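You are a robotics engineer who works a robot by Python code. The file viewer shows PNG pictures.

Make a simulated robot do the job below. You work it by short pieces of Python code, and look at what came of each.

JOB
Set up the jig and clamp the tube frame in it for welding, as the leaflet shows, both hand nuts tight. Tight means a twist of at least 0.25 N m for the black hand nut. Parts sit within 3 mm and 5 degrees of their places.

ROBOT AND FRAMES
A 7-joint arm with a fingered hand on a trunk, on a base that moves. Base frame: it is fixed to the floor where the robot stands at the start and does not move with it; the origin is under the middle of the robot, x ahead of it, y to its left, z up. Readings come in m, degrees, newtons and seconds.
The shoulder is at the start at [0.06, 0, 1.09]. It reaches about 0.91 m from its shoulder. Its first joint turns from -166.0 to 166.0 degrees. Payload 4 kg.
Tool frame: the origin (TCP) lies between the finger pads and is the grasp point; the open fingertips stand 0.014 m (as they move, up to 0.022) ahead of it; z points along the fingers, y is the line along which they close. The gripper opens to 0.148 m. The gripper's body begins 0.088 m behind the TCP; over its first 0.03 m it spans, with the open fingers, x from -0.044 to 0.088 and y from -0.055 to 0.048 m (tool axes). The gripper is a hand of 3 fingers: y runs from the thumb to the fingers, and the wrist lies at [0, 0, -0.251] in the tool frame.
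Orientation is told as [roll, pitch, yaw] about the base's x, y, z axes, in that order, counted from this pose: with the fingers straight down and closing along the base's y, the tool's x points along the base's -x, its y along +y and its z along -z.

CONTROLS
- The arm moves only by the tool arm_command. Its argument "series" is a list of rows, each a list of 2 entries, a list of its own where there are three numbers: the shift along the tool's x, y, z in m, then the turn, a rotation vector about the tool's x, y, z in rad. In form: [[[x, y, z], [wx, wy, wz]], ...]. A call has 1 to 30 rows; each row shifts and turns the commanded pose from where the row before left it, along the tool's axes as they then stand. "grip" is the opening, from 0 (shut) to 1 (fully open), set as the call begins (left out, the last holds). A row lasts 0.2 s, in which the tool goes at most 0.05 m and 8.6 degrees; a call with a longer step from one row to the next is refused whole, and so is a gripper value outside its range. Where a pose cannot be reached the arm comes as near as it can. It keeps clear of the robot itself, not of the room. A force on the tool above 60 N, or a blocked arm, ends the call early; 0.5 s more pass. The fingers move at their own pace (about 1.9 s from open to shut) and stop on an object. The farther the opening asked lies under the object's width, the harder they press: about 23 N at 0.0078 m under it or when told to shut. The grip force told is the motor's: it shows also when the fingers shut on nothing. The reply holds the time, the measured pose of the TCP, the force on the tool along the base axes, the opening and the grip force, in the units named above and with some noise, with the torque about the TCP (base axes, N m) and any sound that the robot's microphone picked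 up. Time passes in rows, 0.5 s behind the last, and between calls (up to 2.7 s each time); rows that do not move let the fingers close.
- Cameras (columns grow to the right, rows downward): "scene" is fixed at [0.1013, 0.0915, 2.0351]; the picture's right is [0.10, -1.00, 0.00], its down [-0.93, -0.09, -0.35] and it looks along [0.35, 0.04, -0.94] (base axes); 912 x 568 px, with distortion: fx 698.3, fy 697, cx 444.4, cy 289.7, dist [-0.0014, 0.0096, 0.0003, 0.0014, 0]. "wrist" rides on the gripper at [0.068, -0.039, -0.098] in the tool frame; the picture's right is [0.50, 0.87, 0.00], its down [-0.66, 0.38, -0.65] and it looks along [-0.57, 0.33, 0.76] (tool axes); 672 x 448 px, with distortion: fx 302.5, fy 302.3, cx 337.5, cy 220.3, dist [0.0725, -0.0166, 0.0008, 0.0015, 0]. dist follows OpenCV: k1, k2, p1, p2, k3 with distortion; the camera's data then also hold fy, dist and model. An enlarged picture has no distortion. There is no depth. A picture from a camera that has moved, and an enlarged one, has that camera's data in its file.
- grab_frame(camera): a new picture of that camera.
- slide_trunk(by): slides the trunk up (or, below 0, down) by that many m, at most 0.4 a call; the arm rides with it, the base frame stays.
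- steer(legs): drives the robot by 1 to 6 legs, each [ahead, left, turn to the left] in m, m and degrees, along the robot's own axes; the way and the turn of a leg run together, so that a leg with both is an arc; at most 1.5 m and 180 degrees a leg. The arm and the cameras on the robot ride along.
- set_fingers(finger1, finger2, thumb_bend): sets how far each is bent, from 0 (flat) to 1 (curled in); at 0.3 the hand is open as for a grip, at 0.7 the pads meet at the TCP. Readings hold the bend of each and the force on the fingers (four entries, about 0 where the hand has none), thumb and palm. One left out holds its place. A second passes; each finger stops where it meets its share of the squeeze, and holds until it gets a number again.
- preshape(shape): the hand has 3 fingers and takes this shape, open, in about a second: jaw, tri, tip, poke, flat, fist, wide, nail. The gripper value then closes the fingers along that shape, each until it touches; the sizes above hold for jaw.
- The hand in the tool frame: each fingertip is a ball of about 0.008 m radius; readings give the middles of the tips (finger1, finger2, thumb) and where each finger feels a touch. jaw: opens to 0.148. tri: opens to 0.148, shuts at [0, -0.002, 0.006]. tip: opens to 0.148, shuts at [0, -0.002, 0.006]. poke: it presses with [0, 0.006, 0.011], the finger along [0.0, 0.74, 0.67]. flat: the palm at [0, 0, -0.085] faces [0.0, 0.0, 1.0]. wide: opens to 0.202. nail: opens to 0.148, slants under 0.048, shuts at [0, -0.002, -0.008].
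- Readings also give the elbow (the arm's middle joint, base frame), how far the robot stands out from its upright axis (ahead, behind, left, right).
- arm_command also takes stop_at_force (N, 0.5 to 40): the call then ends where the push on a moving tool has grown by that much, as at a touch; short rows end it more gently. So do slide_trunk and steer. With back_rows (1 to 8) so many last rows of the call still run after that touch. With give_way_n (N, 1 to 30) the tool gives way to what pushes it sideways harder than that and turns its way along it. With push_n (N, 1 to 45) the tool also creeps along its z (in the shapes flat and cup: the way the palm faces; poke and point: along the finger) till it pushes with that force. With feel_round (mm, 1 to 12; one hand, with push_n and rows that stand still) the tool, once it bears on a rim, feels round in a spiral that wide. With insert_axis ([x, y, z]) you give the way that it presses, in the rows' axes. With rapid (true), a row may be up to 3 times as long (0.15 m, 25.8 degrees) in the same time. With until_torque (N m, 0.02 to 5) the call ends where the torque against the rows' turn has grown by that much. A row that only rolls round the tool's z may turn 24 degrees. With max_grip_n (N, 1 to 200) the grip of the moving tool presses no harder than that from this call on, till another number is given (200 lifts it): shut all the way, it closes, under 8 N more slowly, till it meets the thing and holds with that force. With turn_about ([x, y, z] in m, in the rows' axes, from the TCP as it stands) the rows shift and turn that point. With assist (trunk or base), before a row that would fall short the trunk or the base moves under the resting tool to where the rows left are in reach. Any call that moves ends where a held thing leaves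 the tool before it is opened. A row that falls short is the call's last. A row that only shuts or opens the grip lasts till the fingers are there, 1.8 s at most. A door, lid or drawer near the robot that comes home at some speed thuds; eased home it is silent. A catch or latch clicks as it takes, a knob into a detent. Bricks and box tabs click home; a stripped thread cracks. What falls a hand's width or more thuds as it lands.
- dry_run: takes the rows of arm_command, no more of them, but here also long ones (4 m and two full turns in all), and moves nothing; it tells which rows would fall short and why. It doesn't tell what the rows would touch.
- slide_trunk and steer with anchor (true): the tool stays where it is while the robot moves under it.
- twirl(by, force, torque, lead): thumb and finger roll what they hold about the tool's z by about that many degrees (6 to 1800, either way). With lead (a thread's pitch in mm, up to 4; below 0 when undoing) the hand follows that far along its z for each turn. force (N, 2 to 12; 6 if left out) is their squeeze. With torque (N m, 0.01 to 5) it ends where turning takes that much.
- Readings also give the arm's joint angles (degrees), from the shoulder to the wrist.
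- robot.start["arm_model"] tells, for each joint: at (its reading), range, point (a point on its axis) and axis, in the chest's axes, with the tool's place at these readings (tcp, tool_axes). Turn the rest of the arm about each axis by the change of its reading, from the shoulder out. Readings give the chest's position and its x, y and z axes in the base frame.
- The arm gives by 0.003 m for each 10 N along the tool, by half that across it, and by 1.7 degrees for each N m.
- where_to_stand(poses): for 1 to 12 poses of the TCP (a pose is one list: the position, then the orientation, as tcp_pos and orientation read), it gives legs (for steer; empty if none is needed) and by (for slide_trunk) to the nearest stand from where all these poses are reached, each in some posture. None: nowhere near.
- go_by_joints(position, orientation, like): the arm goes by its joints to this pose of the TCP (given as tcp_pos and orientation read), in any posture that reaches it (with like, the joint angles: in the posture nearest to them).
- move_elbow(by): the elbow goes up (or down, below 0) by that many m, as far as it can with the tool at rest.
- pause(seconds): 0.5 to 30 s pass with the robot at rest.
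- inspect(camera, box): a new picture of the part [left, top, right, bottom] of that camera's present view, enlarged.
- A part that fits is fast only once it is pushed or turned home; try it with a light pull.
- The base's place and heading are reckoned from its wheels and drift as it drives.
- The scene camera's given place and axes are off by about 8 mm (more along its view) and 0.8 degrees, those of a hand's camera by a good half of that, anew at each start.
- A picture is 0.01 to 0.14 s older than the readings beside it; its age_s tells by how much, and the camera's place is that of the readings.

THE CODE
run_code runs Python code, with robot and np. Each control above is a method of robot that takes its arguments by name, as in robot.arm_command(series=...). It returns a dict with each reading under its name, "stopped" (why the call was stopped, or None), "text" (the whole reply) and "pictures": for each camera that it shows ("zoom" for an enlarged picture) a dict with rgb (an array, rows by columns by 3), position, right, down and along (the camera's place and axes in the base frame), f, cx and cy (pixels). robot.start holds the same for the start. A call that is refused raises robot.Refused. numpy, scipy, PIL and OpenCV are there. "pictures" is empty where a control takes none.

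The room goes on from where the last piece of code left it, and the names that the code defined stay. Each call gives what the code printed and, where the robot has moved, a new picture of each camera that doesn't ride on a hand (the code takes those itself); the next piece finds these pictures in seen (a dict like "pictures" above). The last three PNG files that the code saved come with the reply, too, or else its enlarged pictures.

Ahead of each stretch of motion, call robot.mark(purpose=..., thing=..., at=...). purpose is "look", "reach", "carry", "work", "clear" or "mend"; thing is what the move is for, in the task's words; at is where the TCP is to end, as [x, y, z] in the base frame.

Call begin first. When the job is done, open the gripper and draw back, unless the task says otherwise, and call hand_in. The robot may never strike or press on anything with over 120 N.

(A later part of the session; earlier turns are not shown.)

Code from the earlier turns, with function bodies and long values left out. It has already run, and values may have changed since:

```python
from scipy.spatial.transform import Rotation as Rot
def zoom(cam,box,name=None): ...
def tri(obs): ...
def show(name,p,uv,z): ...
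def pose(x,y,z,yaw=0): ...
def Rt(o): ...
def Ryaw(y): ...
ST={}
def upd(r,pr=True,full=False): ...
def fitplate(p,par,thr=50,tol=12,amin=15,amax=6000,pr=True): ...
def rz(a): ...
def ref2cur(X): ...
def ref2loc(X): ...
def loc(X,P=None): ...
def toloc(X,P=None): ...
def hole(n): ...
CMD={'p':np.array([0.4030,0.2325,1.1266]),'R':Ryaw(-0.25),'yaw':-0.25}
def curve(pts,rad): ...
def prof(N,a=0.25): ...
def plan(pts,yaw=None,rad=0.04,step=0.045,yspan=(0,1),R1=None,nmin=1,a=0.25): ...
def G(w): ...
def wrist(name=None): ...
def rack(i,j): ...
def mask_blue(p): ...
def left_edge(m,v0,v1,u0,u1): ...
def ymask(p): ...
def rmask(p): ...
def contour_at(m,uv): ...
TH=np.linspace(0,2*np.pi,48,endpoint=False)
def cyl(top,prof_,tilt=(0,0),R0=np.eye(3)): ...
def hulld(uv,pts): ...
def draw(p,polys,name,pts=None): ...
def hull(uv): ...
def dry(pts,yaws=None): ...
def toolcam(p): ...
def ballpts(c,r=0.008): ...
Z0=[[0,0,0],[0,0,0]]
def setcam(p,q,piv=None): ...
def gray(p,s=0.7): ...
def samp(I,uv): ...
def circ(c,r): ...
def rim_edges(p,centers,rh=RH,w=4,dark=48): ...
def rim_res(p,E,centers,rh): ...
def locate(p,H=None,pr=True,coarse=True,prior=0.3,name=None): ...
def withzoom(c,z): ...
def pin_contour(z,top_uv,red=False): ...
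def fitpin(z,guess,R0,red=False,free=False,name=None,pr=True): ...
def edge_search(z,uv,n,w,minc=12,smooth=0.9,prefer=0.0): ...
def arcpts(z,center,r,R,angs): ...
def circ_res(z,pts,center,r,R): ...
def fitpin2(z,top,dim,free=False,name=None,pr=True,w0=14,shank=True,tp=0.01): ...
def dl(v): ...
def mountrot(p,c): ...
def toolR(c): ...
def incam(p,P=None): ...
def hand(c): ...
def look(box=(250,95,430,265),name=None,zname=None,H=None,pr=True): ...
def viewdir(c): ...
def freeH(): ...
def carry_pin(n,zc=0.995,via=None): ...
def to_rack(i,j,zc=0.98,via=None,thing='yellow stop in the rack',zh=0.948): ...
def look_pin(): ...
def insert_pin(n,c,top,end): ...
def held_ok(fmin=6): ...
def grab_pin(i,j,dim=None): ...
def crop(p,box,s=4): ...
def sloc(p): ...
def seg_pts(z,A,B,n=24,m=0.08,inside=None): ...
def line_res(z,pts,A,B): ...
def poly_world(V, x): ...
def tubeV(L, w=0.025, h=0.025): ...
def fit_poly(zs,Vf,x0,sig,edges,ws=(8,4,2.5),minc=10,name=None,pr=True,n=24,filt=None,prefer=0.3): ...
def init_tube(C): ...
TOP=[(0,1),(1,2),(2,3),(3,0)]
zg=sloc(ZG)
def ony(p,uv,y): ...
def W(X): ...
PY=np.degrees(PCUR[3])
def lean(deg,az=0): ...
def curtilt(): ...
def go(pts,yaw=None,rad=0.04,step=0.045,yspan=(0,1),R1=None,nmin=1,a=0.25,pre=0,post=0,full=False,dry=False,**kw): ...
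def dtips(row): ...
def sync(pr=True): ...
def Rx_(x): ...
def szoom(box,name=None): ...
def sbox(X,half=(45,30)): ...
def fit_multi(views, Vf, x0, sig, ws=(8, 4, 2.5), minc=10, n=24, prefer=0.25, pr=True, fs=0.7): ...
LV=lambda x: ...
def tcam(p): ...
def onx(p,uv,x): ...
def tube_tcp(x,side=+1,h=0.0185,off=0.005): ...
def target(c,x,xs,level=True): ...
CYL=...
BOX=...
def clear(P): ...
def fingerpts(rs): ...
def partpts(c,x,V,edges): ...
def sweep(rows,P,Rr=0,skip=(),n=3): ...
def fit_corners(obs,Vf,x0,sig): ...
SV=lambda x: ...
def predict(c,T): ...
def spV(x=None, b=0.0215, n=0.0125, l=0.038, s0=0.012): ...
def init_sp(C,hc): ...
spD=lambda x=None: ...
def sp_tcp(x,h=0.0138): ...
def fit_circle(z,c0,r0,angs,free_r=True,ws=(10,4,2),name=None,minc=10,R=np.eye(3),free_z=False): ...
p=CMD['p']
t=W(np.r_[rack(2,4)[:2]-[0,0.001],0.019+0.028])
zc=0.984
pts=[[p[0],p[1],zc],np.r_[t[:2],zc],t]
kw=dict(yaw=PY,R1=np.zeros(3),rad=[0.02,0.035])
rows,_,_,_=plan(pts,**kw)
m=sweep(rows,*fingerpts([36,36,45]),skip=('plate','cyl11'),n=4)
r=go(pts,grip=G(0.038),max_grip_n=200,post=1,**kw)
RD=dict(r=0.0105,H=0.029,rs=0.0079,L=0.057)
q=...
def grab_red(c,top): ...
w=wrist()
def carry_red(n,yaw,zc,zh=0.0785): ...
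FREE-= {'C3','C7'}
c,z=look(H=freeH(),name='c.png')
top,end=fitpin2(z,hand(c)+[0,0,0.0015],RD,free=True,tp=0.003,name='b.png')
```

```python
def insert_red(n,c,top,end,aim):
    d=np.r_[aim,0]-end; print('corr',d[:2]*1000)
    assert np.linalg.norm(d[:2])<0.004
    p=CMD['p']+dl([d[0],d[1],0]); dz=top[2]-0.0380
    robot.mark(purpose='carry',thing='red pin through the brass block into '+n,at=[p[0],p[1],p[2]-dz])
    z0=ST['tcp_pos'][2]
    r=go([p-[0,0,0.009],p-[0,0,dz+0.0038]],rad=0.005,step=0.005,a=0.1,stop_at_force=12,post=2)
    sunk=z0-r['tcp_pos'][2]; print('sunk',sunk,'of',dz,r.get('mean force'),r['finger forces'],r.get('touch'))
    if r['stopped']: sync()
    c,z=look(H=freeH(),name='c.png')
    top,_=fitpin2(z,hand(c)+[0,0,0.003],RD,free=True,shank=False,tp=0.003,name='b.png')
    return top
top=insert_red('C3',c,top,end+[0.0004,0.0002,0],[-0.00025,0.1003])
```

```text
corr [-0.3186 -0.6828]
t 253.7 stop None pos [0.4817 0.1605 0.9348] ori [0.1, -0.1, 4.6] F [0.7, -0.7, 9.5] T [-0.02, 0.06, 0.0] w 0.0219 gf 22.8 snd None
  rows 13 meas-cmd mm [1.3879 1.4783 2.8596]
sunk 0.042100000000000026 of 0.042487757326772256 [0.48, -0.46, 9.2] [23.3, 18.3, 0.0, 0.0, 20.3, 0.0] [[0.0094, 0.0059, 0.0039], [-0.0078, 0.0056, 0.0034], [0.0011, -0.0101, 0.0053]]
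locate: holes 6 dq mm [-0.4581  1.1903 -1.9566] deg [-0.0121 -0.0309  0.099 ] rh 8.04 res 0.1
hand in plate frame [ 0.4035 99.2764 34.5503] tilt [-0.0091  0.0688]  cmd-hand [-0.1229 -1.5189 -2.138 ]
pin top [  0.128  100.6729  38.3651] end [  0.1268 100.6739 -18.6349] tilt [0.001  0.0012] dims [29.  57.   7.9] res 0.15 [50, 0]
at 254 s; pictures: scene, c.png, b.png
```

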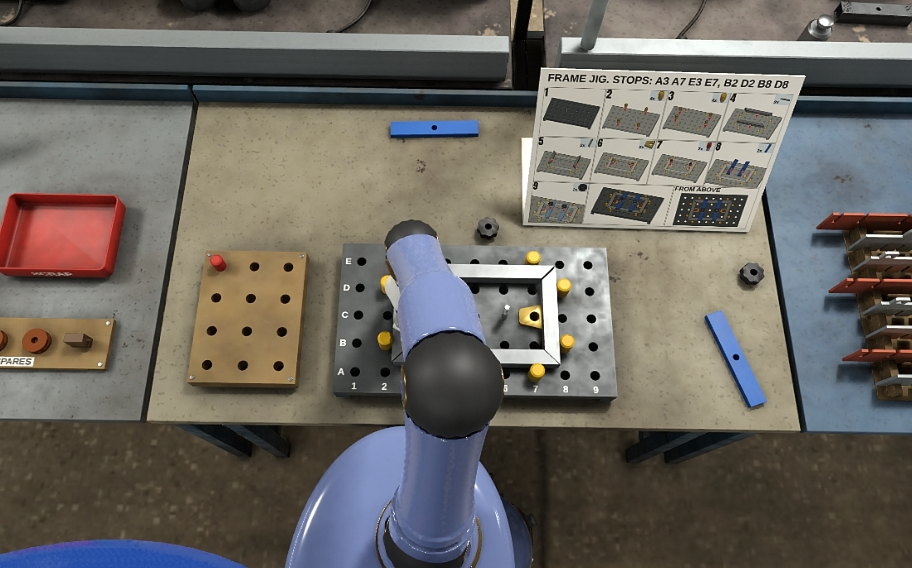

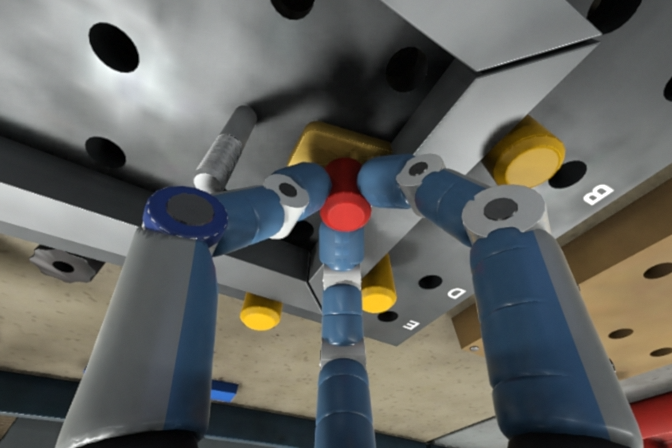

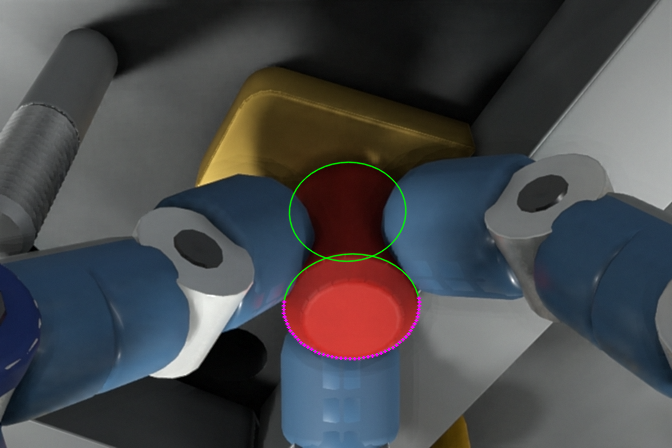

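```python
def release_red(n):
    robot.mark(purpose='clear',thing='red pin in '+n,at=(CMD['p']+[0,0,0.003]).tolist())
    r=go([CMD['p']+[0,0,0.0032]],nmin=2,post=2,grip=G(0.027)); print(r['fingertips'],r['finger forces'])
    assert r['gripper_width']>0.0245 and r['gripper_force']<4
release_red('C3')
CYL.append((hole('C3')[:2],0.0105,0.038))
t=W(np.r_[rack(1,4)[:2]+[0.001,0.001],0.019+0.028]); p=CMD['p']; zc=0.975
pts=[[p[0],p[1],zc],np.r_[t[:2],zc],t]; kw=dict(yaw=PY,rad=[0.02,0.03])
robot.mark(purpose='reach',thing='red pin in the rack',at=(t-[0,0,0.027]).tolist())
r=go(pts,grip=G(0.036),post=1,**kw); print(r['fingertips'])
w=wrist(); c=incam(w); z=withzoom(c,zoom('wrist',[250,95,430,265])); print(hand(c))
top,_=fitpin2(z,np.r_[rack(1,4)[:2]+[0.001,-0.001],0.0195],RD,free=True,shank=False,tp=0.002,name='a.png',w0=18)
grab_red(c,top)
carry_red('C7',PY-60,1.015)
c,z=look(H=freeH(),name='c.png')
top,end=fitpin2(z,hand(c)+[0,0,0.0025],RD,free=True,tp=0.003,name='b.png')
```

```text
t 254.6 stop None pos [0.4809 0.1598 0.9355] ori [0.1, -0.1, 4.6] F [0.8, -0.2, 0.9] T [-0.04, -0.01, 0.03] w 0.0257 gf 0.0 snd None
  rows 4 meas-cmd mm [0.5879 0.7783 0.3596]
[[0.0171, 0.0076, 0.0039], [-0.0156, 0.0077, 0.0047], [0.0003, -0.0164, 0.0034]] [1.3, 0.9, 0.0, 0.0, 0.2, 0.1]
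t 257.6 stop None pos [0.541  0.5173 0.9445] ori [0.0, -0.1, 4.6] F [0.2, -0.2, -0.6] T [0.0, 0.04, 0.03] w 0.037 gf 0.0 snd None
  rows 13 meas-cmd mm [-1.0028  0.6224 -2.2281]
[[0.0228, 0.0131, 0.0056], [-0.0217, 0.0138, 0.0064], [-0.0002, -0.0257, 0.0055]]
[0.0906 0.4494 0.0463]
pin top [ 91.5602 449.4865  20.3427] end [ 91.5621 449.4844 -36.6573] tilt [-0.0021 -0.0019] dims [29.0335 57.      7.9   ] res 0.17 [50, 25]
to pin [  0.6348  -0.0978 -25.9492]
t 258.6 stop None pos [0.5431 0.5179 0.9204] ori [0.1, -0.1, 4.6] F [0.0, 0.2, -0.3] T [-0.01, -0.03, 0.03] w 0.037 gf 0.0 snd None
  rows 3 meas-cmd mm [ 0.4564  1.2676 -0.8789]
t 259.7 stop None pos [0.5431 0.5178 0.9201] ori [0.1, -0.1, 4.6] F [-0.8, -0.9, 0.9] T [-0.02, 0.04, 0.02] w 0.0204 gf 16.3 snd None
[[0.014, 0.0091, 0.0055], [-0.0128, 0.0075, 0.0038], [-0.0006, -0.0156, 0.005]] [13.9, 12.0, 0.0, 0.0, 13.1, 0.0]
clearance [('tubeR', (0.0061, 25)), ('cyl9', (0.0064, 20)), ('spR', (0.0125, 25)), ('cyl8', (0.0161, 17))]
t 265.2 stop None pos [ 0.4978 -0.0396  0.9765] ori [0.3, 0.0, -54.9] F [-0.8, -0.3, -0.6] T [0.0, 0.0, 0.01] w 0.0211 gf 23.1 snd None
  rows 27 meas-cmd mm [ 0.7493 -0.0083 -1.7281]
locate: holes 9 dq mm [ 0.9821  1.6369 -2.015 ] deg [-0.0777  0.0127 -0.0346] rh 8.02 res 0.08
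hand in plate frame [   0.0206 -100.3731   77.2818] tilt [0.0991 0.1322]  cmd-hand [ 0.5487 -1.1299  1.4182]
pin top [ -0.4277 -99.1207  78.5373] end [  -0.4991 -100.143    24.2409] tilt [-1.0787  0.0753] dims [28.1062 54.306   7.7903] res 0.23 [44, 26, 25]
at 265 s; pictures: scene, a.png, c.png, b.png
```

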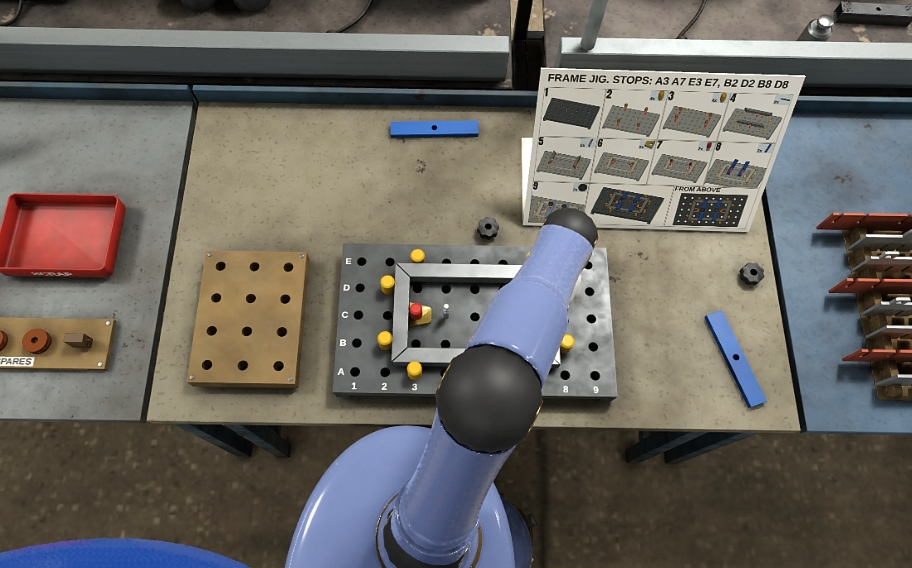

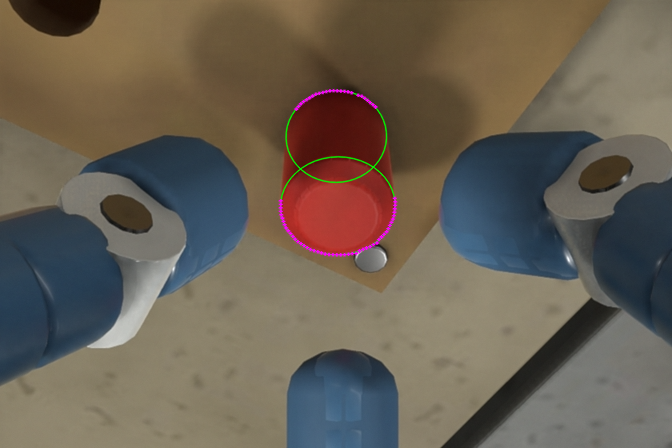

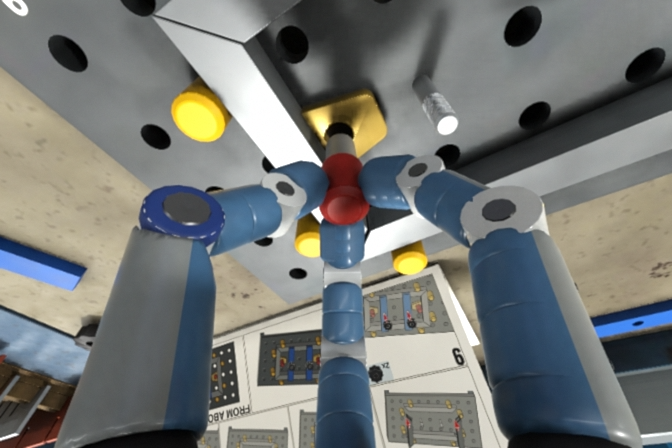

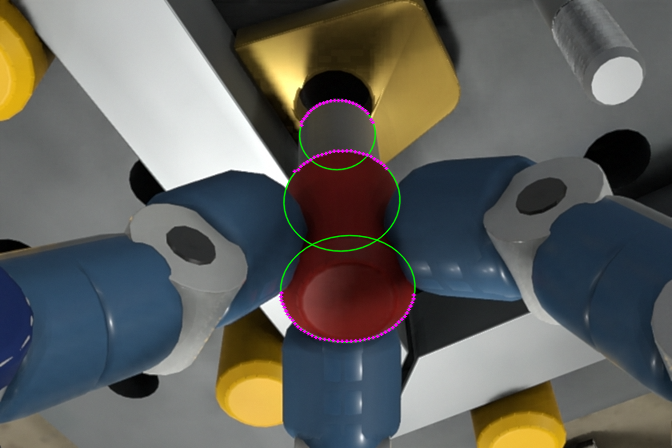

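```python
top=insert_red('C7',c,top,end+0.0003*viewdir(c),[-0.00025,-0.1003])
def stV(x=None,L=0.1712,w=0.0296,h=0.012):
    if x is not None and len(x)>6: L,w=x[6:8]
    T=[[w/2,L/2,0],[w/2,-L/2,0],[-w/2,-L/2,0],[-w/2,L/2,0]]
    return np.array(T+[[a,b_,-h] for a,b_,_ in T])
zb1=szoom([375,100,495,160])
xB1=fit_multi([(zb1,TOP,None,1)],stV,[0.3977,0.0764,-0.026,np.radians(2.2),0,0,0.171,0.0296],[0.01,0.01,1e-6,0.1,1e-6,1e-6,0.005,0.005],ws=(4,2))
xB2=fit_multi([(zg,TOP,None,1)],stV,np.r_[ref2loc([0.4693,-0.3903,0.8745])[:2],-0.026,np.radians(108.8),0,0,0.171,0.0296],[0.01,0.01,1e-6,0.1,1e-6,1e-6,0.005,0.005],ws=(4,2))
q=fit_circle(zb1,xB1[:3],0.0057,TH,ws=(4,2),name='a.png')
```

```text
corr [-0.0128 -0.0108]
t 268.0 stop stopped in row 12: the force on the tool changed by as much as was asked; the commanded pose now lies on the row's line, as far along as the tool got pos [ 0.4988 -0.0408  0.9369] ori [0.5, 0.1, -55.4] F [1.2, -1.0, 1.3] T [0.02, 0.01, 0.01] w 0.0214 gf 22.5 snd None
  rows 12 meas-cmd mm [ 1.7612 -1.1965  3.0092]
sunk 0.03960000000000008 of 0.040537275021044795 [1.86, -1.72, 11.03] [25.1, 14.3, 0.0, 0.1, 22.0, 0.1] [[0.0116, 0.0048, 0.004], [-0.007, 0.0039, 0.0043], [0.0005, -0.0106, 0.0044]]
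sync: moved belief by [ 0.8374 -0.5994  2.102 ] deg [ 0.2603 -0.2457 -0.0733] meas-cmd [ 0.9238 -0.5971  0.9072]
locate: holes 8 dq mm [-0.792   1.5674 -0.4097] deg [0.0188 0.0835 0.072 ] rh 8.07 res 0.113
hand in plate frame [   0.4586 -100.9459   36.7936] tilt [0.2304 0.3516]  cmd-hand [ 0.8904 -1.2064 -0.3289]
pin top [   0.5772 -100.21     37.8671] end [   0.5611 -100.205   -19.1329] tilt [0.005  0.0162] dims [29.  57.   7.9] res 0.32 [45, 0]
fit xyz [397.6267  76.7597 -26.    ] yaw,tilt [ 2.1856 -0.     -0.    ] dims [171.3528  29.8025] res 0.04 [(0, 24), (0, 24), (0, 24), (0, 24)]
fit xyz [ -56.9668 -452.018   -26.    ] yaw,tilt [108.9205  -0.       0.    ] dims [171.3894  29.8916] res 0.03 [(0, 24), (0, 24), (0, 24), (0, 24)]
circle [397.5757  76.723  -26.       5.6628] res 0.03 48
at 268 s; pictures: scene, c.png, b.png, a.png
```

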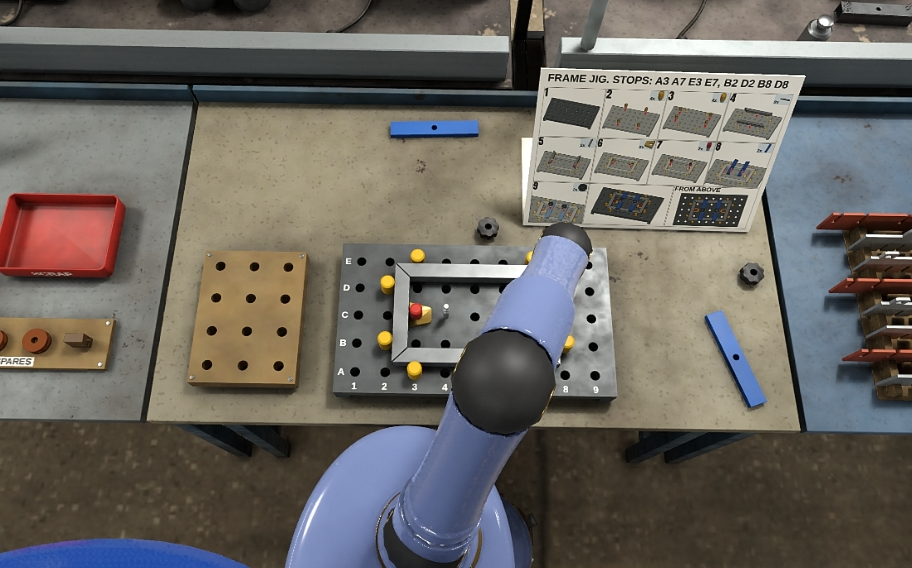

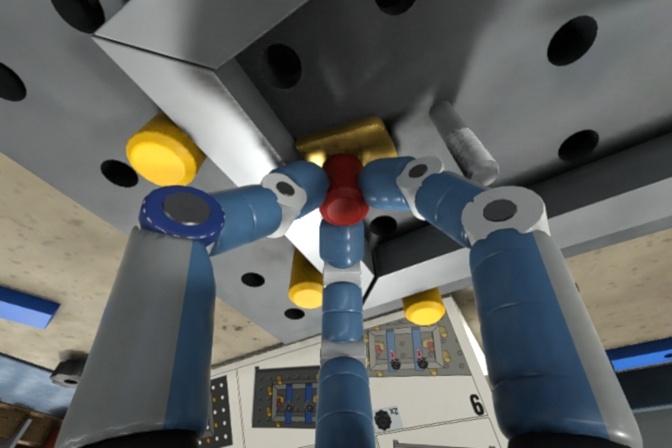

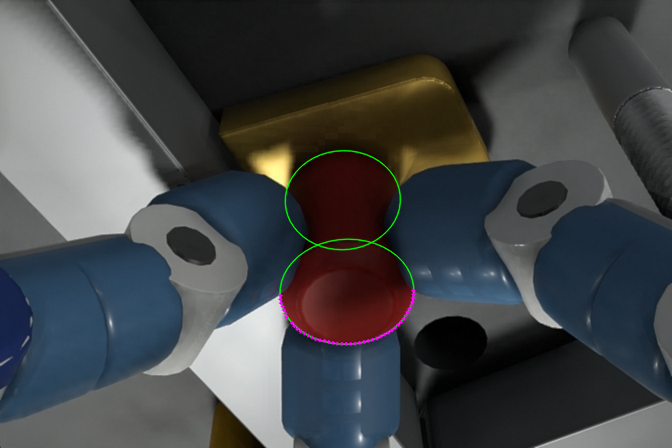

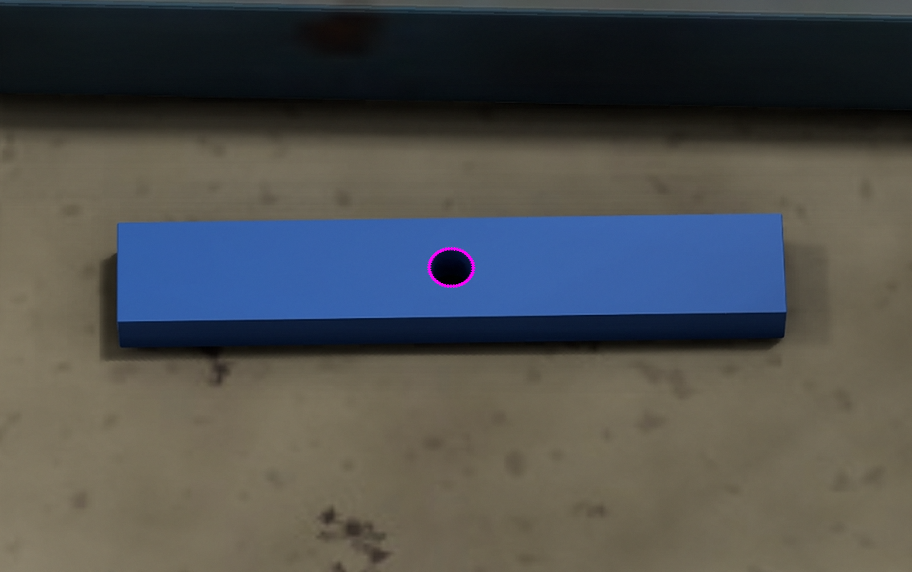

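```python
robot.mark(purpose='clear',thing='red pin in C7',at=(CMD['p']+[0,0,0.001]).tolist())
r=go([CMD['p']+[0,0,0.001]],nmin=2,post=2,grip=G(0.027)); print(r['fingertips'],r['finger forces'])
assert r['gripper_width']>0.0245 and r['gripper_force']<4
CYL.append((hole('C7')[:2],0.0105,0.038))
az=0.5; yw=-89.5+PY; e=lean(28.5,az); rad_=dl([np.cos(np.radians(az)),np.sin(np.radians(az)),0])
Rh=Rot.from_rotvec(e).as_matrix()@Ryaw(yw); tipT=np.array([0,-0.0215,0.006])
tw=W([xB1[0]+0.001,xB1[1]+0.001,-0.026+0.0055])-Rh@tipT; print(tw)
p=CMD['p']; zc=0.98
pts=[[p[0],p[1],zc],W([0.16,0.03,0.08]),np.r_[(tw-0.05*rad_)[:2],0.965],tw+[0,0,0.022]-0.004*rad_]; kw=dict(yaw=yw,R1=e,rad=[0.022,0.08,0.06],yspan=(0.1,0.85),a=0.22)
rows,_,_,_=plan(pts,**kw); print(len(rows)); m=sweep(rows[:],*fingerpts([21.5]*3),skip=('plate','cyl14','tubeR','spR','B1'),n=4)
go(pts+[tw-[0,0,0.004]],dry=True,**dict(kw,rad=[0.022,0.08,0.06,0.005],yspan=(0.1,0.82)))
robot.mark(purpose='reach',thing='hole of the far blue strap',at=tw.tolist())
assert m>0.004
r=go(pts,post=1,**kw); print(r['fingertips'],r['joint angles'])
w=wrist('b.png'); c=incam(w); z=withzoom(c,zoom('wrist',[190,70,390,230])); print(hand(c))
q=fit_circle(z,xB1[:3],0.0057,TH,ws=(14,5,2),name='a.png',free_r=False,free_z=True)
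zs=szoom([365,240,585,390],'c.png')
```

```text
t 269.3 stop None pos [ 0.4976 -0.0415  0.938 ] ori [0.0, 0.2, -55.4] F [0.8, -1.4, 0.9] T [0.14, 0.0, -0.07] w 0.0269 gf 0.1 snd None
  rows 4 meas-cmd mm [-0.2762 -1.2971  1.0072]
[[0.0147, 0.0091, 0.0047], [-0.0145, 0.008, 0.0049], [-0.0001, -0.0183, 0.004]] [5.9, 1.1, 0.0, 0.1, 4.0, 0.0]
[0.8956 0.1719 0.8948]
15
clearance [('cyl9', (0.0028, 0)), ('cyl7', (0.0257, 0)), ('cyl6', (0.0265, 0)), ('tubeE', (0.0344, 0))]
15 every row is in reach
fingertips at the last pose, as now bent (base frame): [[0.905, 0.187, 0.892], [0.907, 0.158, 0.89], [0.882, 0.17, 0.879]]
Traceback (most recent call last):
  File "code99", line 14, in <module>
    assert m>0.004
           ^^^^^^^
AssertionError
at 269 s; pictures: scene
```

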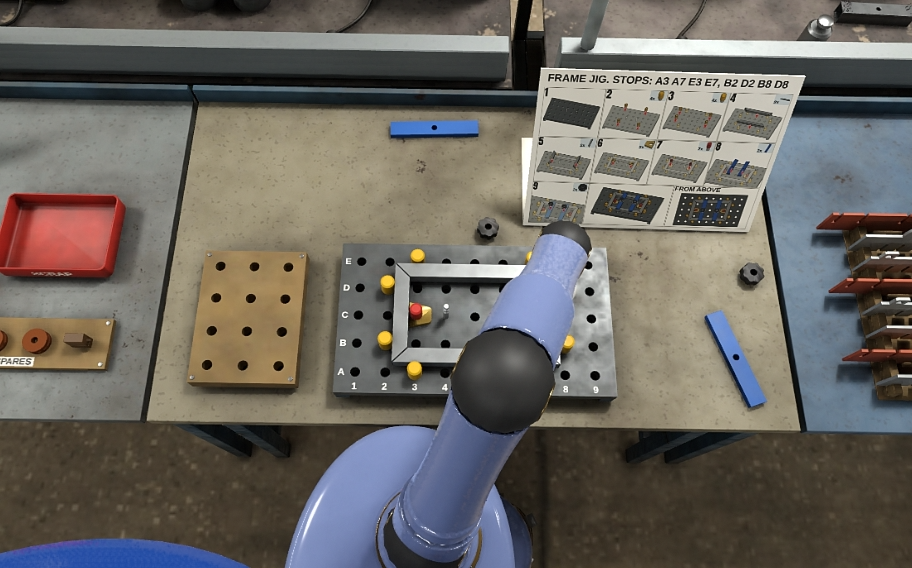

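```python
print(ST['text'])
c,z=look(box=(230,95,520,290),H=freeH(),zname='a.png')
for tp in ST.get('touch',[]):
    if tp: print((hand(c)+toolR(c)@np.array(tp))*1000)
```

```text
t: 269.3
tcp_pos: [0.4976, -0.0415, 0.938]
orientation: [0.0, 0.2, -55.4]
contact_force: [0.8, -1.4, 0.9]
mean force: [0.28, -0.87, 1.56]
ft_torque: [0.14, 0.0, -0.07]
gripper_width: 0.0269
gripper_force: 0.1
shape: jaw
bend: [0.66, 0.66, 0.63]
finger forces: [5.9, 1.1, 0.0, 0.1, 4.0, 0.0]
fingertips: [[0.0147, 0.0091, 0.0047], [-0.0145, 0.008, 0.0049], [-0.0001, -0.0183, 0.004]]
touch: [[0.041, 0.0226, -0.0155], [-0.0119, 0.0047, 0.0078], [-0.0028, -0.0161, 0.0097]]
joint angles: [24.6, 19.8, 4.5, 115.8, -2.2, 44.6, -53.6]
elbow: [0.2595, 0.0423, 1.3947]
joints allow a turn about the tool's z of: [280.0, -170.0]
trunk travel left (down, up): [-0.524, 0.066]
robot x, y, heading: [0.0654, 0.1017, -0.2]
stands out: [0.492, 0.333, 0.327, 0.327]
chest position: [0.0647, 0.1029, 1.089]
chest axes: [[1.0, -0.0038, 0.0], [0.0038, 1.0, 0.0001], [0.0, -0.0001, 1.0]]
locate: holes 8 dq mm [-1.5118  1.5779 -0.4986] deg [-0.0975  0.085   0.0145] rh 8.05 res 0.097
hand in plate frame [   0.5101 -101.2551   37.5736] tilt [-0.2931 -0.0736]  cmd-hand [ 0.8136 -0.9024 -0.1089]
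[ -0.1998 -54.4256  53.0173]
[  10.4668 -109.2505   29.7328]
[ -12.1133 -111.7052   27.9514]
at 269 s; pictures: a.png
```

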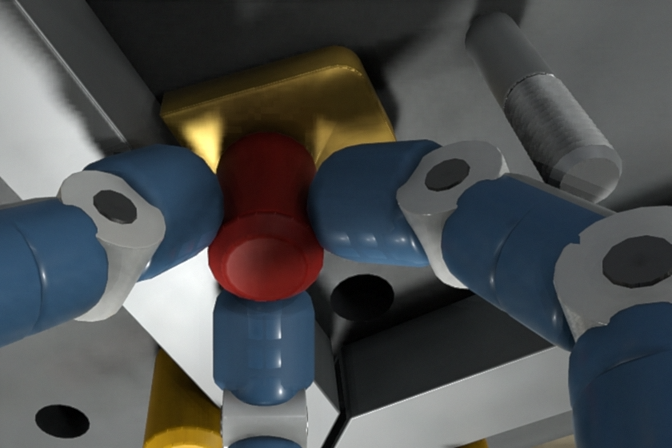

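```python
robot.mark(purpose='clear',thing='red pin in C7',at=[p[0],p[1],p[2]+0.014])
r=go([CMD['p']+[0,0,0.014]],step=0.006,a=0.4); print(r['fingertips'],r['finger forces'])
assert max(r['finger forces'])<1
robot.mark(purpose='reach',thing='hole of the far blue strap',at=tw.tolist())
kw=dict(yaw=yw,R1=e,rad=[0.018,0.08,0.06],yspan=(0.08,0.85),a=0.22)
rows,_,_,_=plan(pts,**kw); m=sweep(rows[:],*fingerpts([21.5]*3),skip=('plate','cyl14','B1'),n=4)
assert m>0.003
r=go(pts,post=1,**kw); print(r['fingertips'],r['joint angles'])
w=wrist('b.png'); c=incam(w); z=withzoom(c,zoom('wrist',[190,70,390,230])); print(hand(c))
q=fit_circle(z,xB1[:3],0.0057,TH,ws=(14,5,2),name='a.png',free_r=False,free_z=True)
zs=szoom([365,240,585,390],'c.png')
```

```text
t 270.6 stop None pos [ 0.4976 -0.0395  0.9521] ori [-0.3, -0.1, -55.3] F [-0.9, -0.8, -0.1] T [0.01, 0.01, -0.01] w 0.027 gf 0.1 snd None
  rows 4 meas-cmd mm [-0.2762  0.7029  1.1072]
[[0.0177, 0.0103, 0.0061], [-0.0179, 0.0106, 0.0042], [-0.0008, -0.0194, 0.0052]] [0.1, 0.0, 0.0, 0.0, 0.1, 0.0]
clearance [('cyl9', (0.0105, 0)), ('tubeR', (0.0139, 0)), ('spR', (0.0289, 0)), ('cyl7', (0.0312, 0))]
t 273.9 stop None pos [0.8922 0.1714 0.9173] ori [28.5, -0.2, -84.8] F [-0.1, 1.0, 0.4] T [-0.02, 0.03, 0.0] w 0.0261 gf 0.0 snd None
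  rows 15 meas-cmd mm [ 0.5413 -0.1012  0.5401]
[[0.0177, 0.0103, 0.0061], [-0.0182, 0.0112, 0.0059], [0.0002, -0.0207, 0.0061]] [-5.2, 68.9, 0.8, 34.3, -1.0, 48.3, 0.2]
[0.4106 0.0767 0.0183]
circle [400.9592  74.737  -28.065    5.7   ] res 0.09 48
at 274 s; pictures: scene, b.png, a.png, c.png
```

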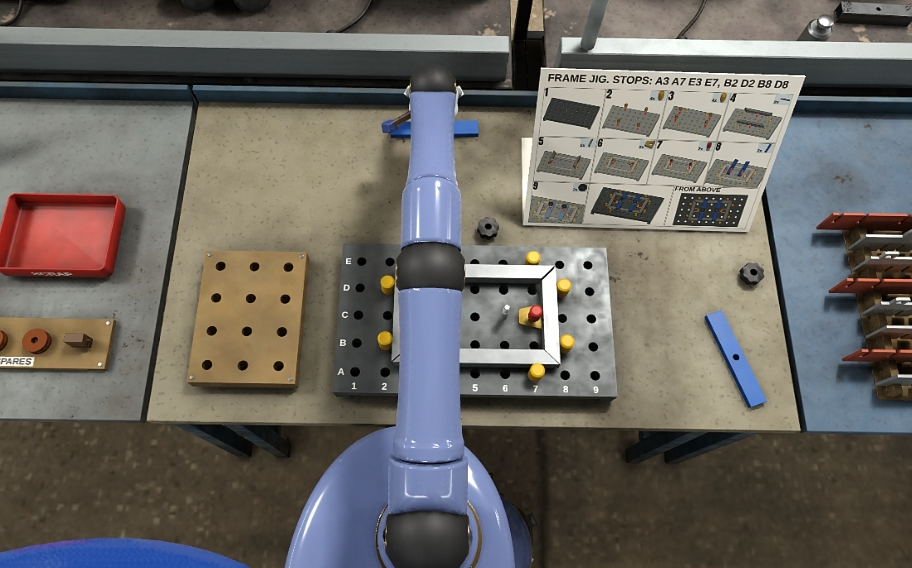

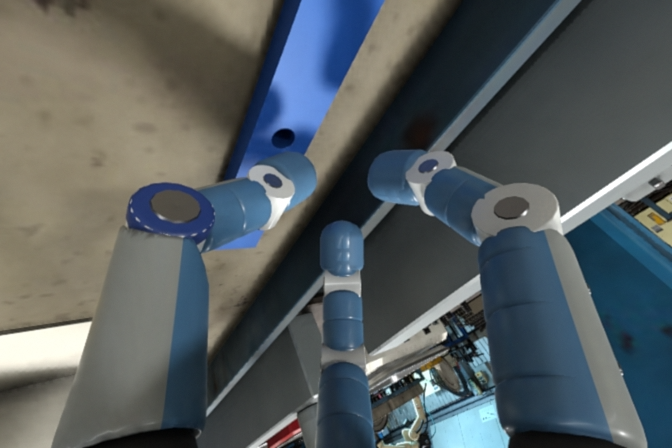

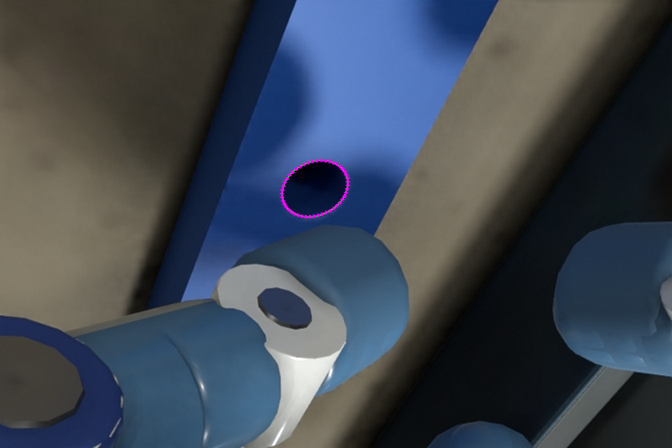

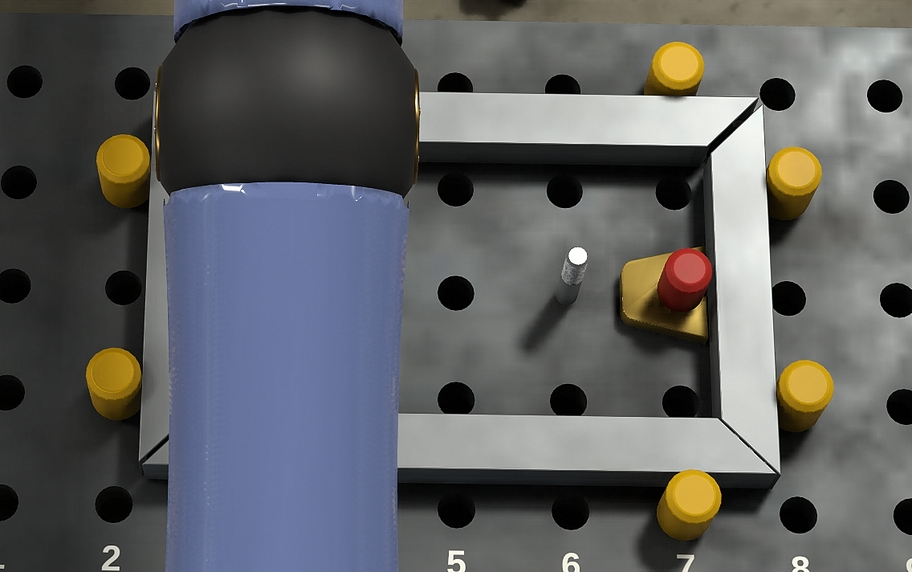

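```python
def fingerpts(rs):
    P=[];Rr=[]
    for r_,az in zip(rs,(30,150,270)):
        j1=(np.interp(r_,[8,17,29,39,82],[21,29,38,46,77]),-18.); j2=(np.interp(r_,[8,17,29,39,82],[43,50.5,56,61.7,66]),-44.)
        for (a,b_),r0,r1 in [(((r_,6.),j1),9,13),((j1,j2),15,15),((j2,(38,-95.)),15,15)]:
            for s in np.linspace(0,1,5):
                rr=a[0]+(b_[0]-a[0])*s; zz=a[1]+(b_[1]-a[1])*s; P.append([rr*np.cos(np.radians(az)),rr*np.sin(np.radians(az)),zz]); Rr.append(r0+(r1-r0)*s)
    P+= [[70,-41,-100],[0,0,-120],[0,0,-190],[0,0,-251]]; Rr+=[24,56,50,55]
    return np.array(P)/1000,np.array(Rr)/1000
tip=hand(c)+toolR(c)@np.array(ST['fingertips'][2]); print(tip*1000)
d=np.array([0.4003,0.0753,-0.0273+0.0055])-tip; print(d*1000)
t=CMD['p']+dl(d)
r=go([t+[0,0,0.012],t-[0,0,0.005]],rad=0.005,step=0.004,a=0.15,stop_at_force=6,post=2)
if r['stopped']: sync()
print(r.get('mean force'),r['fingertips'],r['finger forces'],r.get('touch'))
w=wrist('b.png'); c=incam(w); tip=hand(c)+toolR(c)@np.array(ST['fingertips'][2]); print(tip*1000)
```

```text
[395.335   76.7211   3.0945]
[  4.965   -1.4211 -24.8945]
t 276.4 stop stopped in row 10: the force on the tool changed by as much as was asked; the commanded pose now lies on the row's line, as far along as the tool got pos [0.8971 0.1708 0.8943] ori [28.7, -0.1, -84.8] F [1.1, -0.6, 3.7] T [-0.03, 0.04, 0.03] w 0.0278 gf 0.1 snd None
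  rows 11 meas-cmd mm [0.376  0.306  7.4346]
sync: moved belief by [ 0.4247 -0.1534  6.1716] deg [-0.1151 -0.1071 -0.0113] meas-cmd [-0.0486  0.4594  1.263 ]
None [[0.0177, 0.0103, 0.0061], [-0.0182, 0.0112, 0.0059], [-0.0002, -0.0204, 0.0051]] [0.1, 0.0, 0.0, 0.0, 3.6, 0.1] [None, None, [-0.0051, -0.0219, 0.0139]]
[401.557   75.0757 -19.2002]
at 276 s; pictures: scene, b.png
```

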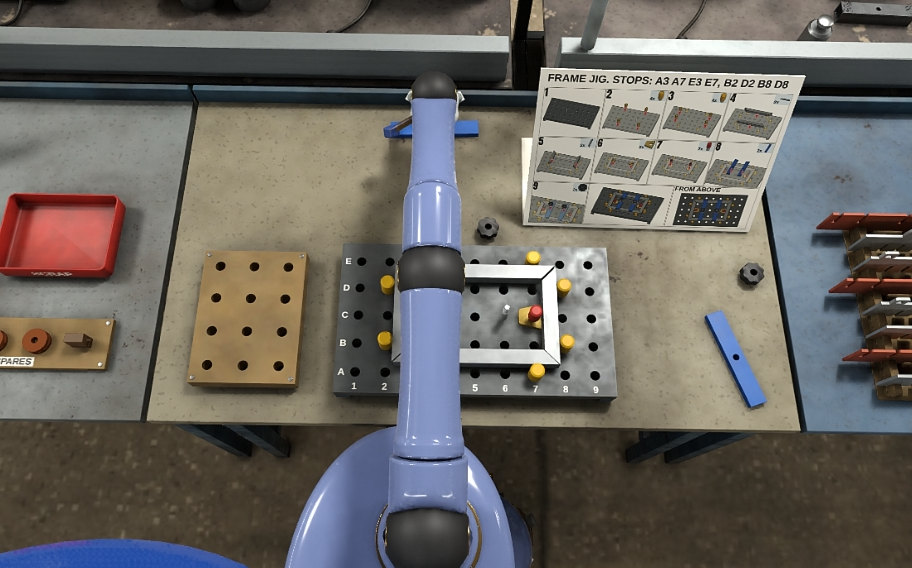

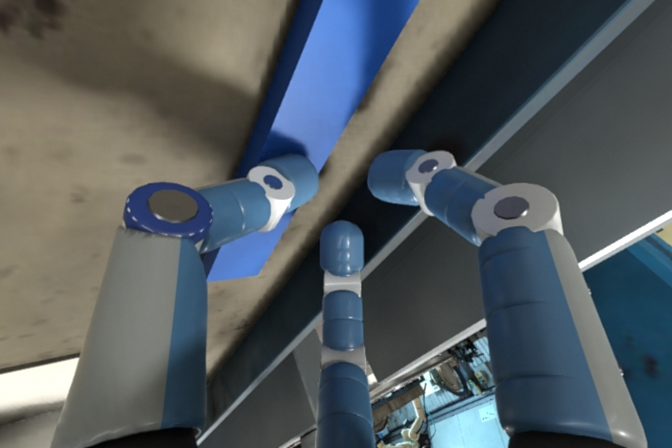

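```python
p=CMD['p']; t=p-0.143*rad_+[0,0,-0.0016]
robot.mark(purpose='work',thing='draw the far blue strap into reach',at=t.tolist())
r=go([p+[0,0,-0.0016],t],rad=0.001,step=0.015,a=0.35,post=1); print(r['fingertips'],r['finger forces'],r.get('touch'))
w=wrist('b.png'); c=incam(w)
tip=hand(c)+toolR(c)@np.array(ST['fingertips'][2]); print(tip*1000)
zs=szoom([370,140,510,230],'a.png')
```

```text
t 279.7 stop None pos [0.7551 0.1573 0.8945] ori [28.8, -0.1, -84.7] F [2.2, 0.0, 8.3] T [0.03, 0.04, -0.01] w 0.026 gf 0.0 snd None
  rows 16 meas-cmd mm [ 0.357  -0.0161  3.063 ]
[[0.0177, 0.0103, 0.0061], [-0.0182, 0.0112, 0.0059], [0.0004, -0.02, 0.0064]] [0.0, 0.0, 0.0, 0.1, 8.2, 0.1] [None, None, [0.004, -0.0241, 0.0128]]
[259.8351  75.2769 -20.0548]
at 280 s; pictures: scene, b.png, a.png
```

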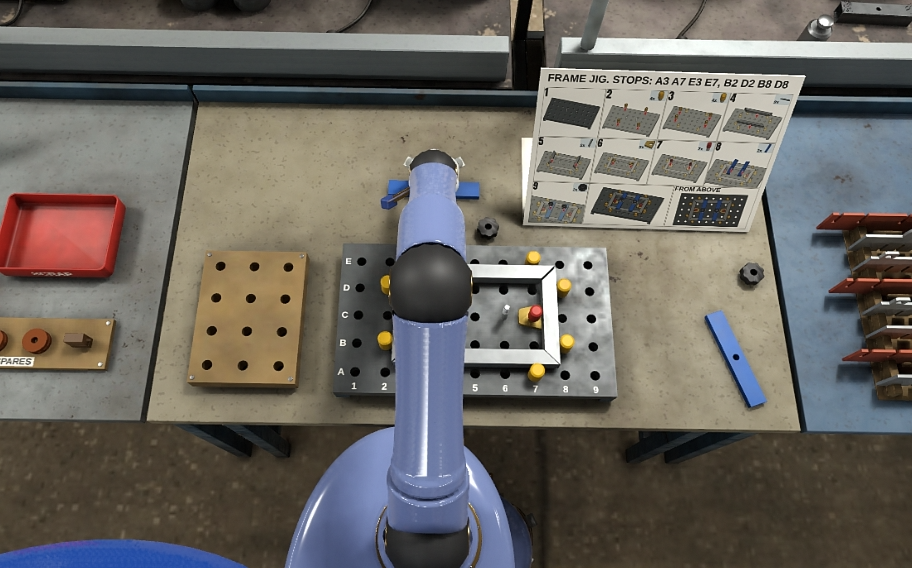

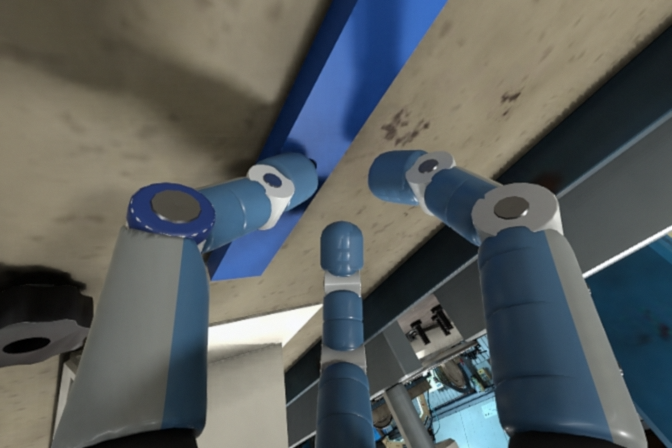

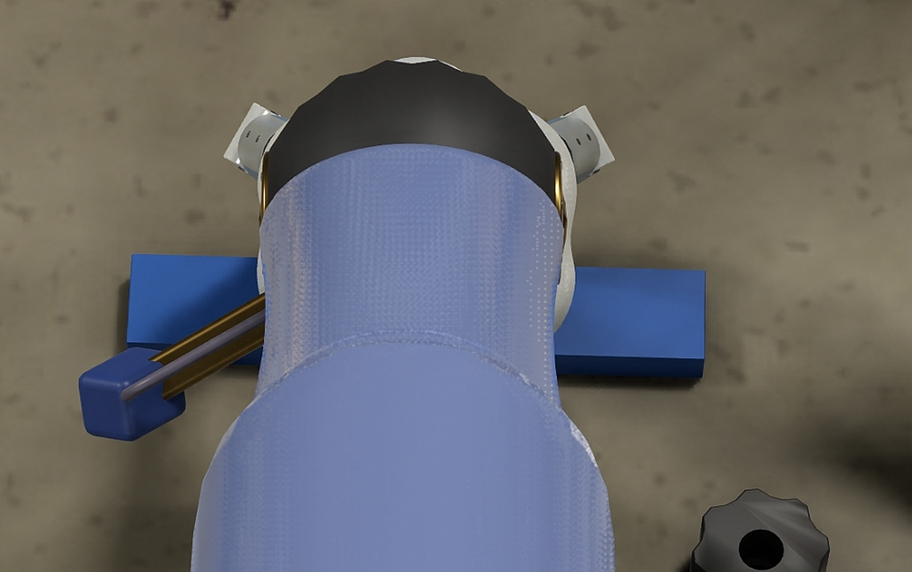

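```python
stD=lambda x=None:stV(None,0.1714,0.0299)
x=fit_multi([(zs,[(0,1,0.02,0.2),(0,1,0.8,0.98),(1,2),(2,3,0.02,0.22),(3,0,0.1,0.9)],None,1)],stD,[0.2605,0.0765,-0.026,-0.01,0,0],[0.01,0.01,1e-6,0.1,1e-6,1e-6],ws=(14,5,2))
del BOX['B1']
def st_tcp(x,side=1,h=0.017,off=0.0065):
    n=np.array([np.cos(x[3]),np.sin(x[3]),0]); return np.r_[x[:2],x[2]-0.012+h]+side*off*n, np.degrees(x[3])-90*side
g,yw=st_tcp(x); yw+=PY; print(g,yw)
robot.mark(purpose='reach',thing='far blue strap',at=W(g).tolist())
p=CMD['p']
r=go([p+[0,0,0.028]],step=0.016)
pts=[W(g+[0,0,0.046]),W(g+[0,0,0.028])]; kw=dict(yaw=yw,R1=np.zeros(3),rad=[0.012],yspan=(0,0.97),a=0.2)
go(pts+[W(g)],dry=True,**dict(kw,rad=[0.012,0.005],yspan=(0,0.5)))
r=go(pts,grip=G(0.072),post=1,**kw); print(r['fingertips'],r['joint angles'])
c,z=look(box=(240,80,440,240),H=freeH(),name='b.png')
STE=[(0,1,0.1,0.95),(1,2),(2,3,0.05,0.9)]
x=fit_multi([(c,STE,'a.png',1)],stD,x,[0.01,0.01,0.002,0.05,0.002,0.002],ws=(8,4,2.5)); print((x[:3]-hand(c))@toolR(c)*1000)
q=fit_circle(z,x[:3],0.00566,TH,ws=(10,4,2),name='c.png',free_r=False,free_z=True)
```

```text
fit xyz [263.3822  75.3002 -26.    ] yaw,tilt [-0.717 -0.     0.   ] dims [] res 0.12 [(0, 24), (0, 24), (0, 24), (0, 24), (0, 24)]
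[ 0.2699  0.0752 -0.021 ] -85.99120465720026
t 280.5 stop None pos [0.7541 0.1576 0.9188] ori [28.6, -0.1, -84.8] F [-0.3, 0.1, 0.7] T [0.03, -0.02, -0.03] w 0.0267 gf 0.0 snd None
  rows 2 meas-cmd mm [-0.643   0.2839 -0.637 ]
8 every row is in reach
fingertips at the last pose, as now bent (base frame): [[0.761, 0.176, 0.873], [0.764, 0.14, 0.873], [0.729, 0.155, 0.872]]
t 281.8 stop None pos [0.7513 0.1572 0.907 ] ori [0.1, -0.1, -85.8] F [0.3, 0.7, 0.1] T [0.0, -0.01, 0.02] w 0.0719 gf 0.1 snd None
  rows 5 meas-cmd mm [-0.2791 -0.0663  0.2719]
[[0.039, 0.0218, 0.0066], [-0.0379, 0.0219, 0.0057], [0.0001, -0.0446, 0.0062]] [-5.0, 60.3, 0.5, 47.9, -0.6, 71.7, 1.0]
locate failed too many indices for array: array is 1-dimensional, but 2 were indexed
hand in plate frame [271.0105  72.672    7.4584] tilt [0.1076 0.0721]  cmd-hand [-0.7349  0.9452 -0.2584]
fit xyz [265.1666  74.0873 -27.3364] yaw,tilt [-0.683  -0.001   0.0025] dims [] res 0.03 [(0, 24), (0, 24), (0, 24)]
[ 1.3233 -5.9203 34.7855]
circle [265.5411  73.1179 -27.8065   5.66  ] res 0.08 48
at 282 s; pictures: scene, b.png, a.png, c.png
```

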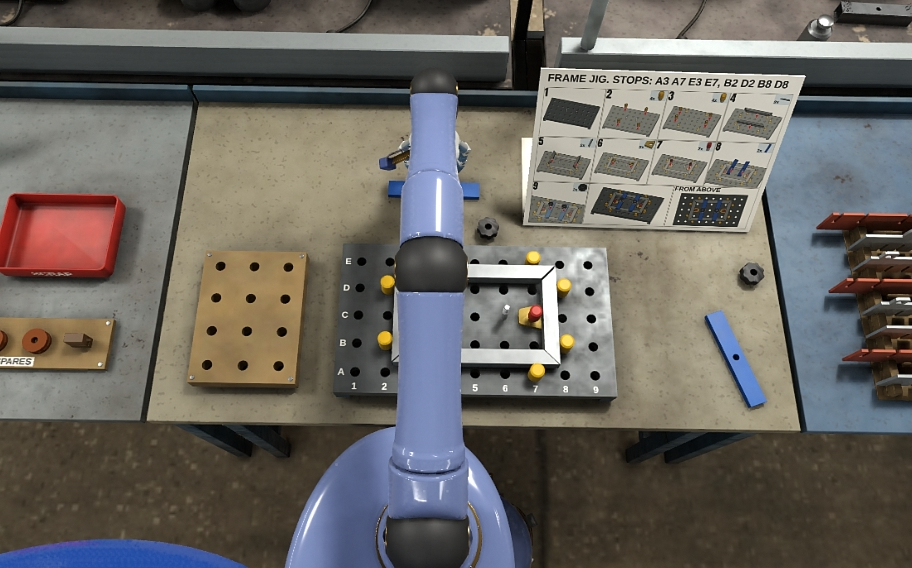

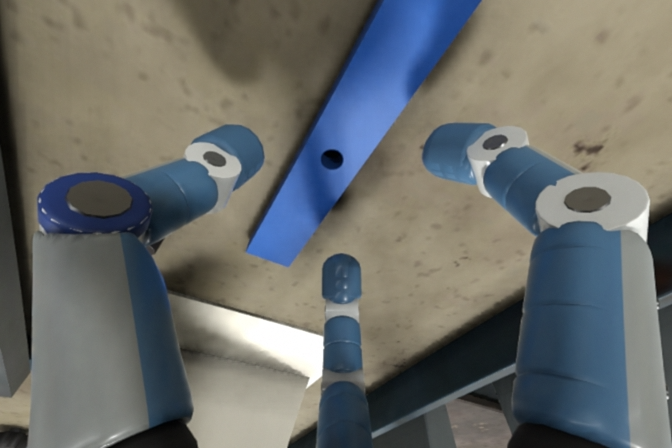

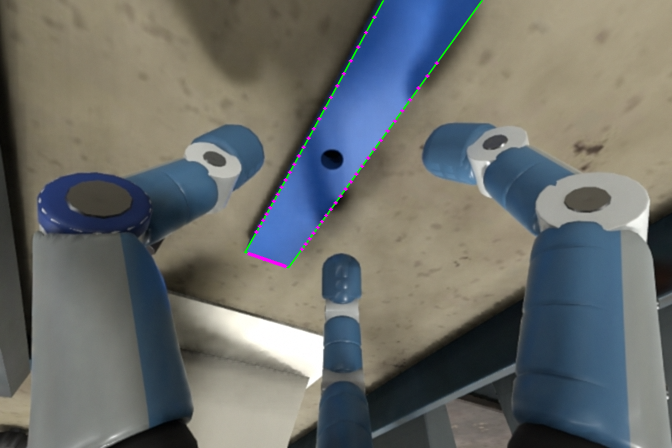

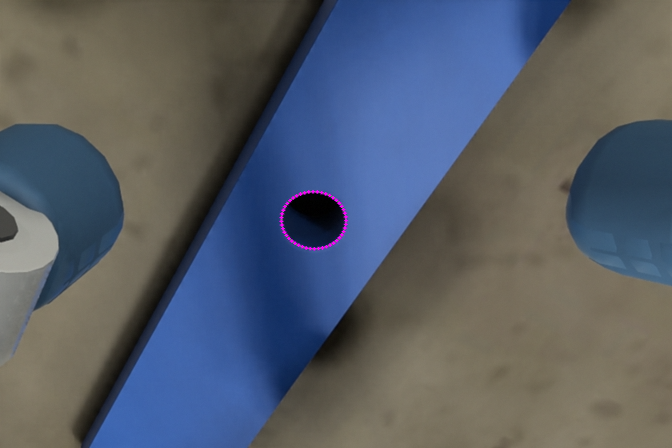

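```python
rel=np.array([0.0009,-0.0057,0.0350]); d=toolR(c)@(rel-[0,-0.0065,0.0042]); t=CMD['p']+dl(d)
robot.mark(purpose='reach',thing='far blue strap',at=t.tolist())
r=go([t+[0,0,0.016],t],rad=0.006,step=0.011,a=0.35)
r=upd(robot.arm_command(series=[Z0]*6,grip=G(0.030))); print(r['fingertips'],r['finger forces'],r.get('touch'))
w=wrist('b.png'); c=incam(w); z=withzoom(c,zoom('wrist',[240,110,440,270]))
STH=[(0,1,0.15,0.33),(0,1,0.78,0.97),(1,2),(2,3,0.03,0.3),(2,3,0.6,0.8)]
x=fit_multi([(c,STH,'a.png',1)],stD,x,[0.01,0.01,0.002,0.05,0.02,0.05],ws=(10,4,2.5)); print((x[:3]-hand(c))@toolR(c)*1000)
```

```text
t 283.1 stop None pos [0.752  0.1595 0.8748] ori [0.1, -0.1, -85.8] F [0.2, 0.4, 0.2] T [0.0, 0.0, 0.01] w 0.0719 gf 0.1 snd None
  rows 4 meas-cmd mm [-0.3645  1.2335 -1.1308]
t 285.5 stop None pos [0.7541 0.1588 0.8766] ori [0.5, -0.1, -85.8] F [2.1, -0.3, 3.8] T [0.02, -0.11, 0.01] w 0.0357 gf 16.7 snd None
[[0.0065, 0.0117, 0.0], [-0.0072, 0.0118, -0.0002], [0.0006, -0.0281, 0.0061]] [13.1, 13.4, 0.0, 0.0, 19.1, 0.1] [[0.0048, 0.0065, 0.0066], [-0.0058, 0.0078, 0.0056], [-0.0002, -0.0234, 0.0065]]
fit xyz [265.1175  74.3243 -26.9403] yaw,tilt [-0.7892 -0.0063  1.7283] dims [] res 0.02 [(0, 24), (0, 24), (0, 24), (0, 24), (0, 24)]
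[-0.9552 -7.9576  4.1739]
at 286 s; pictures: scene, b.png, a.png
```

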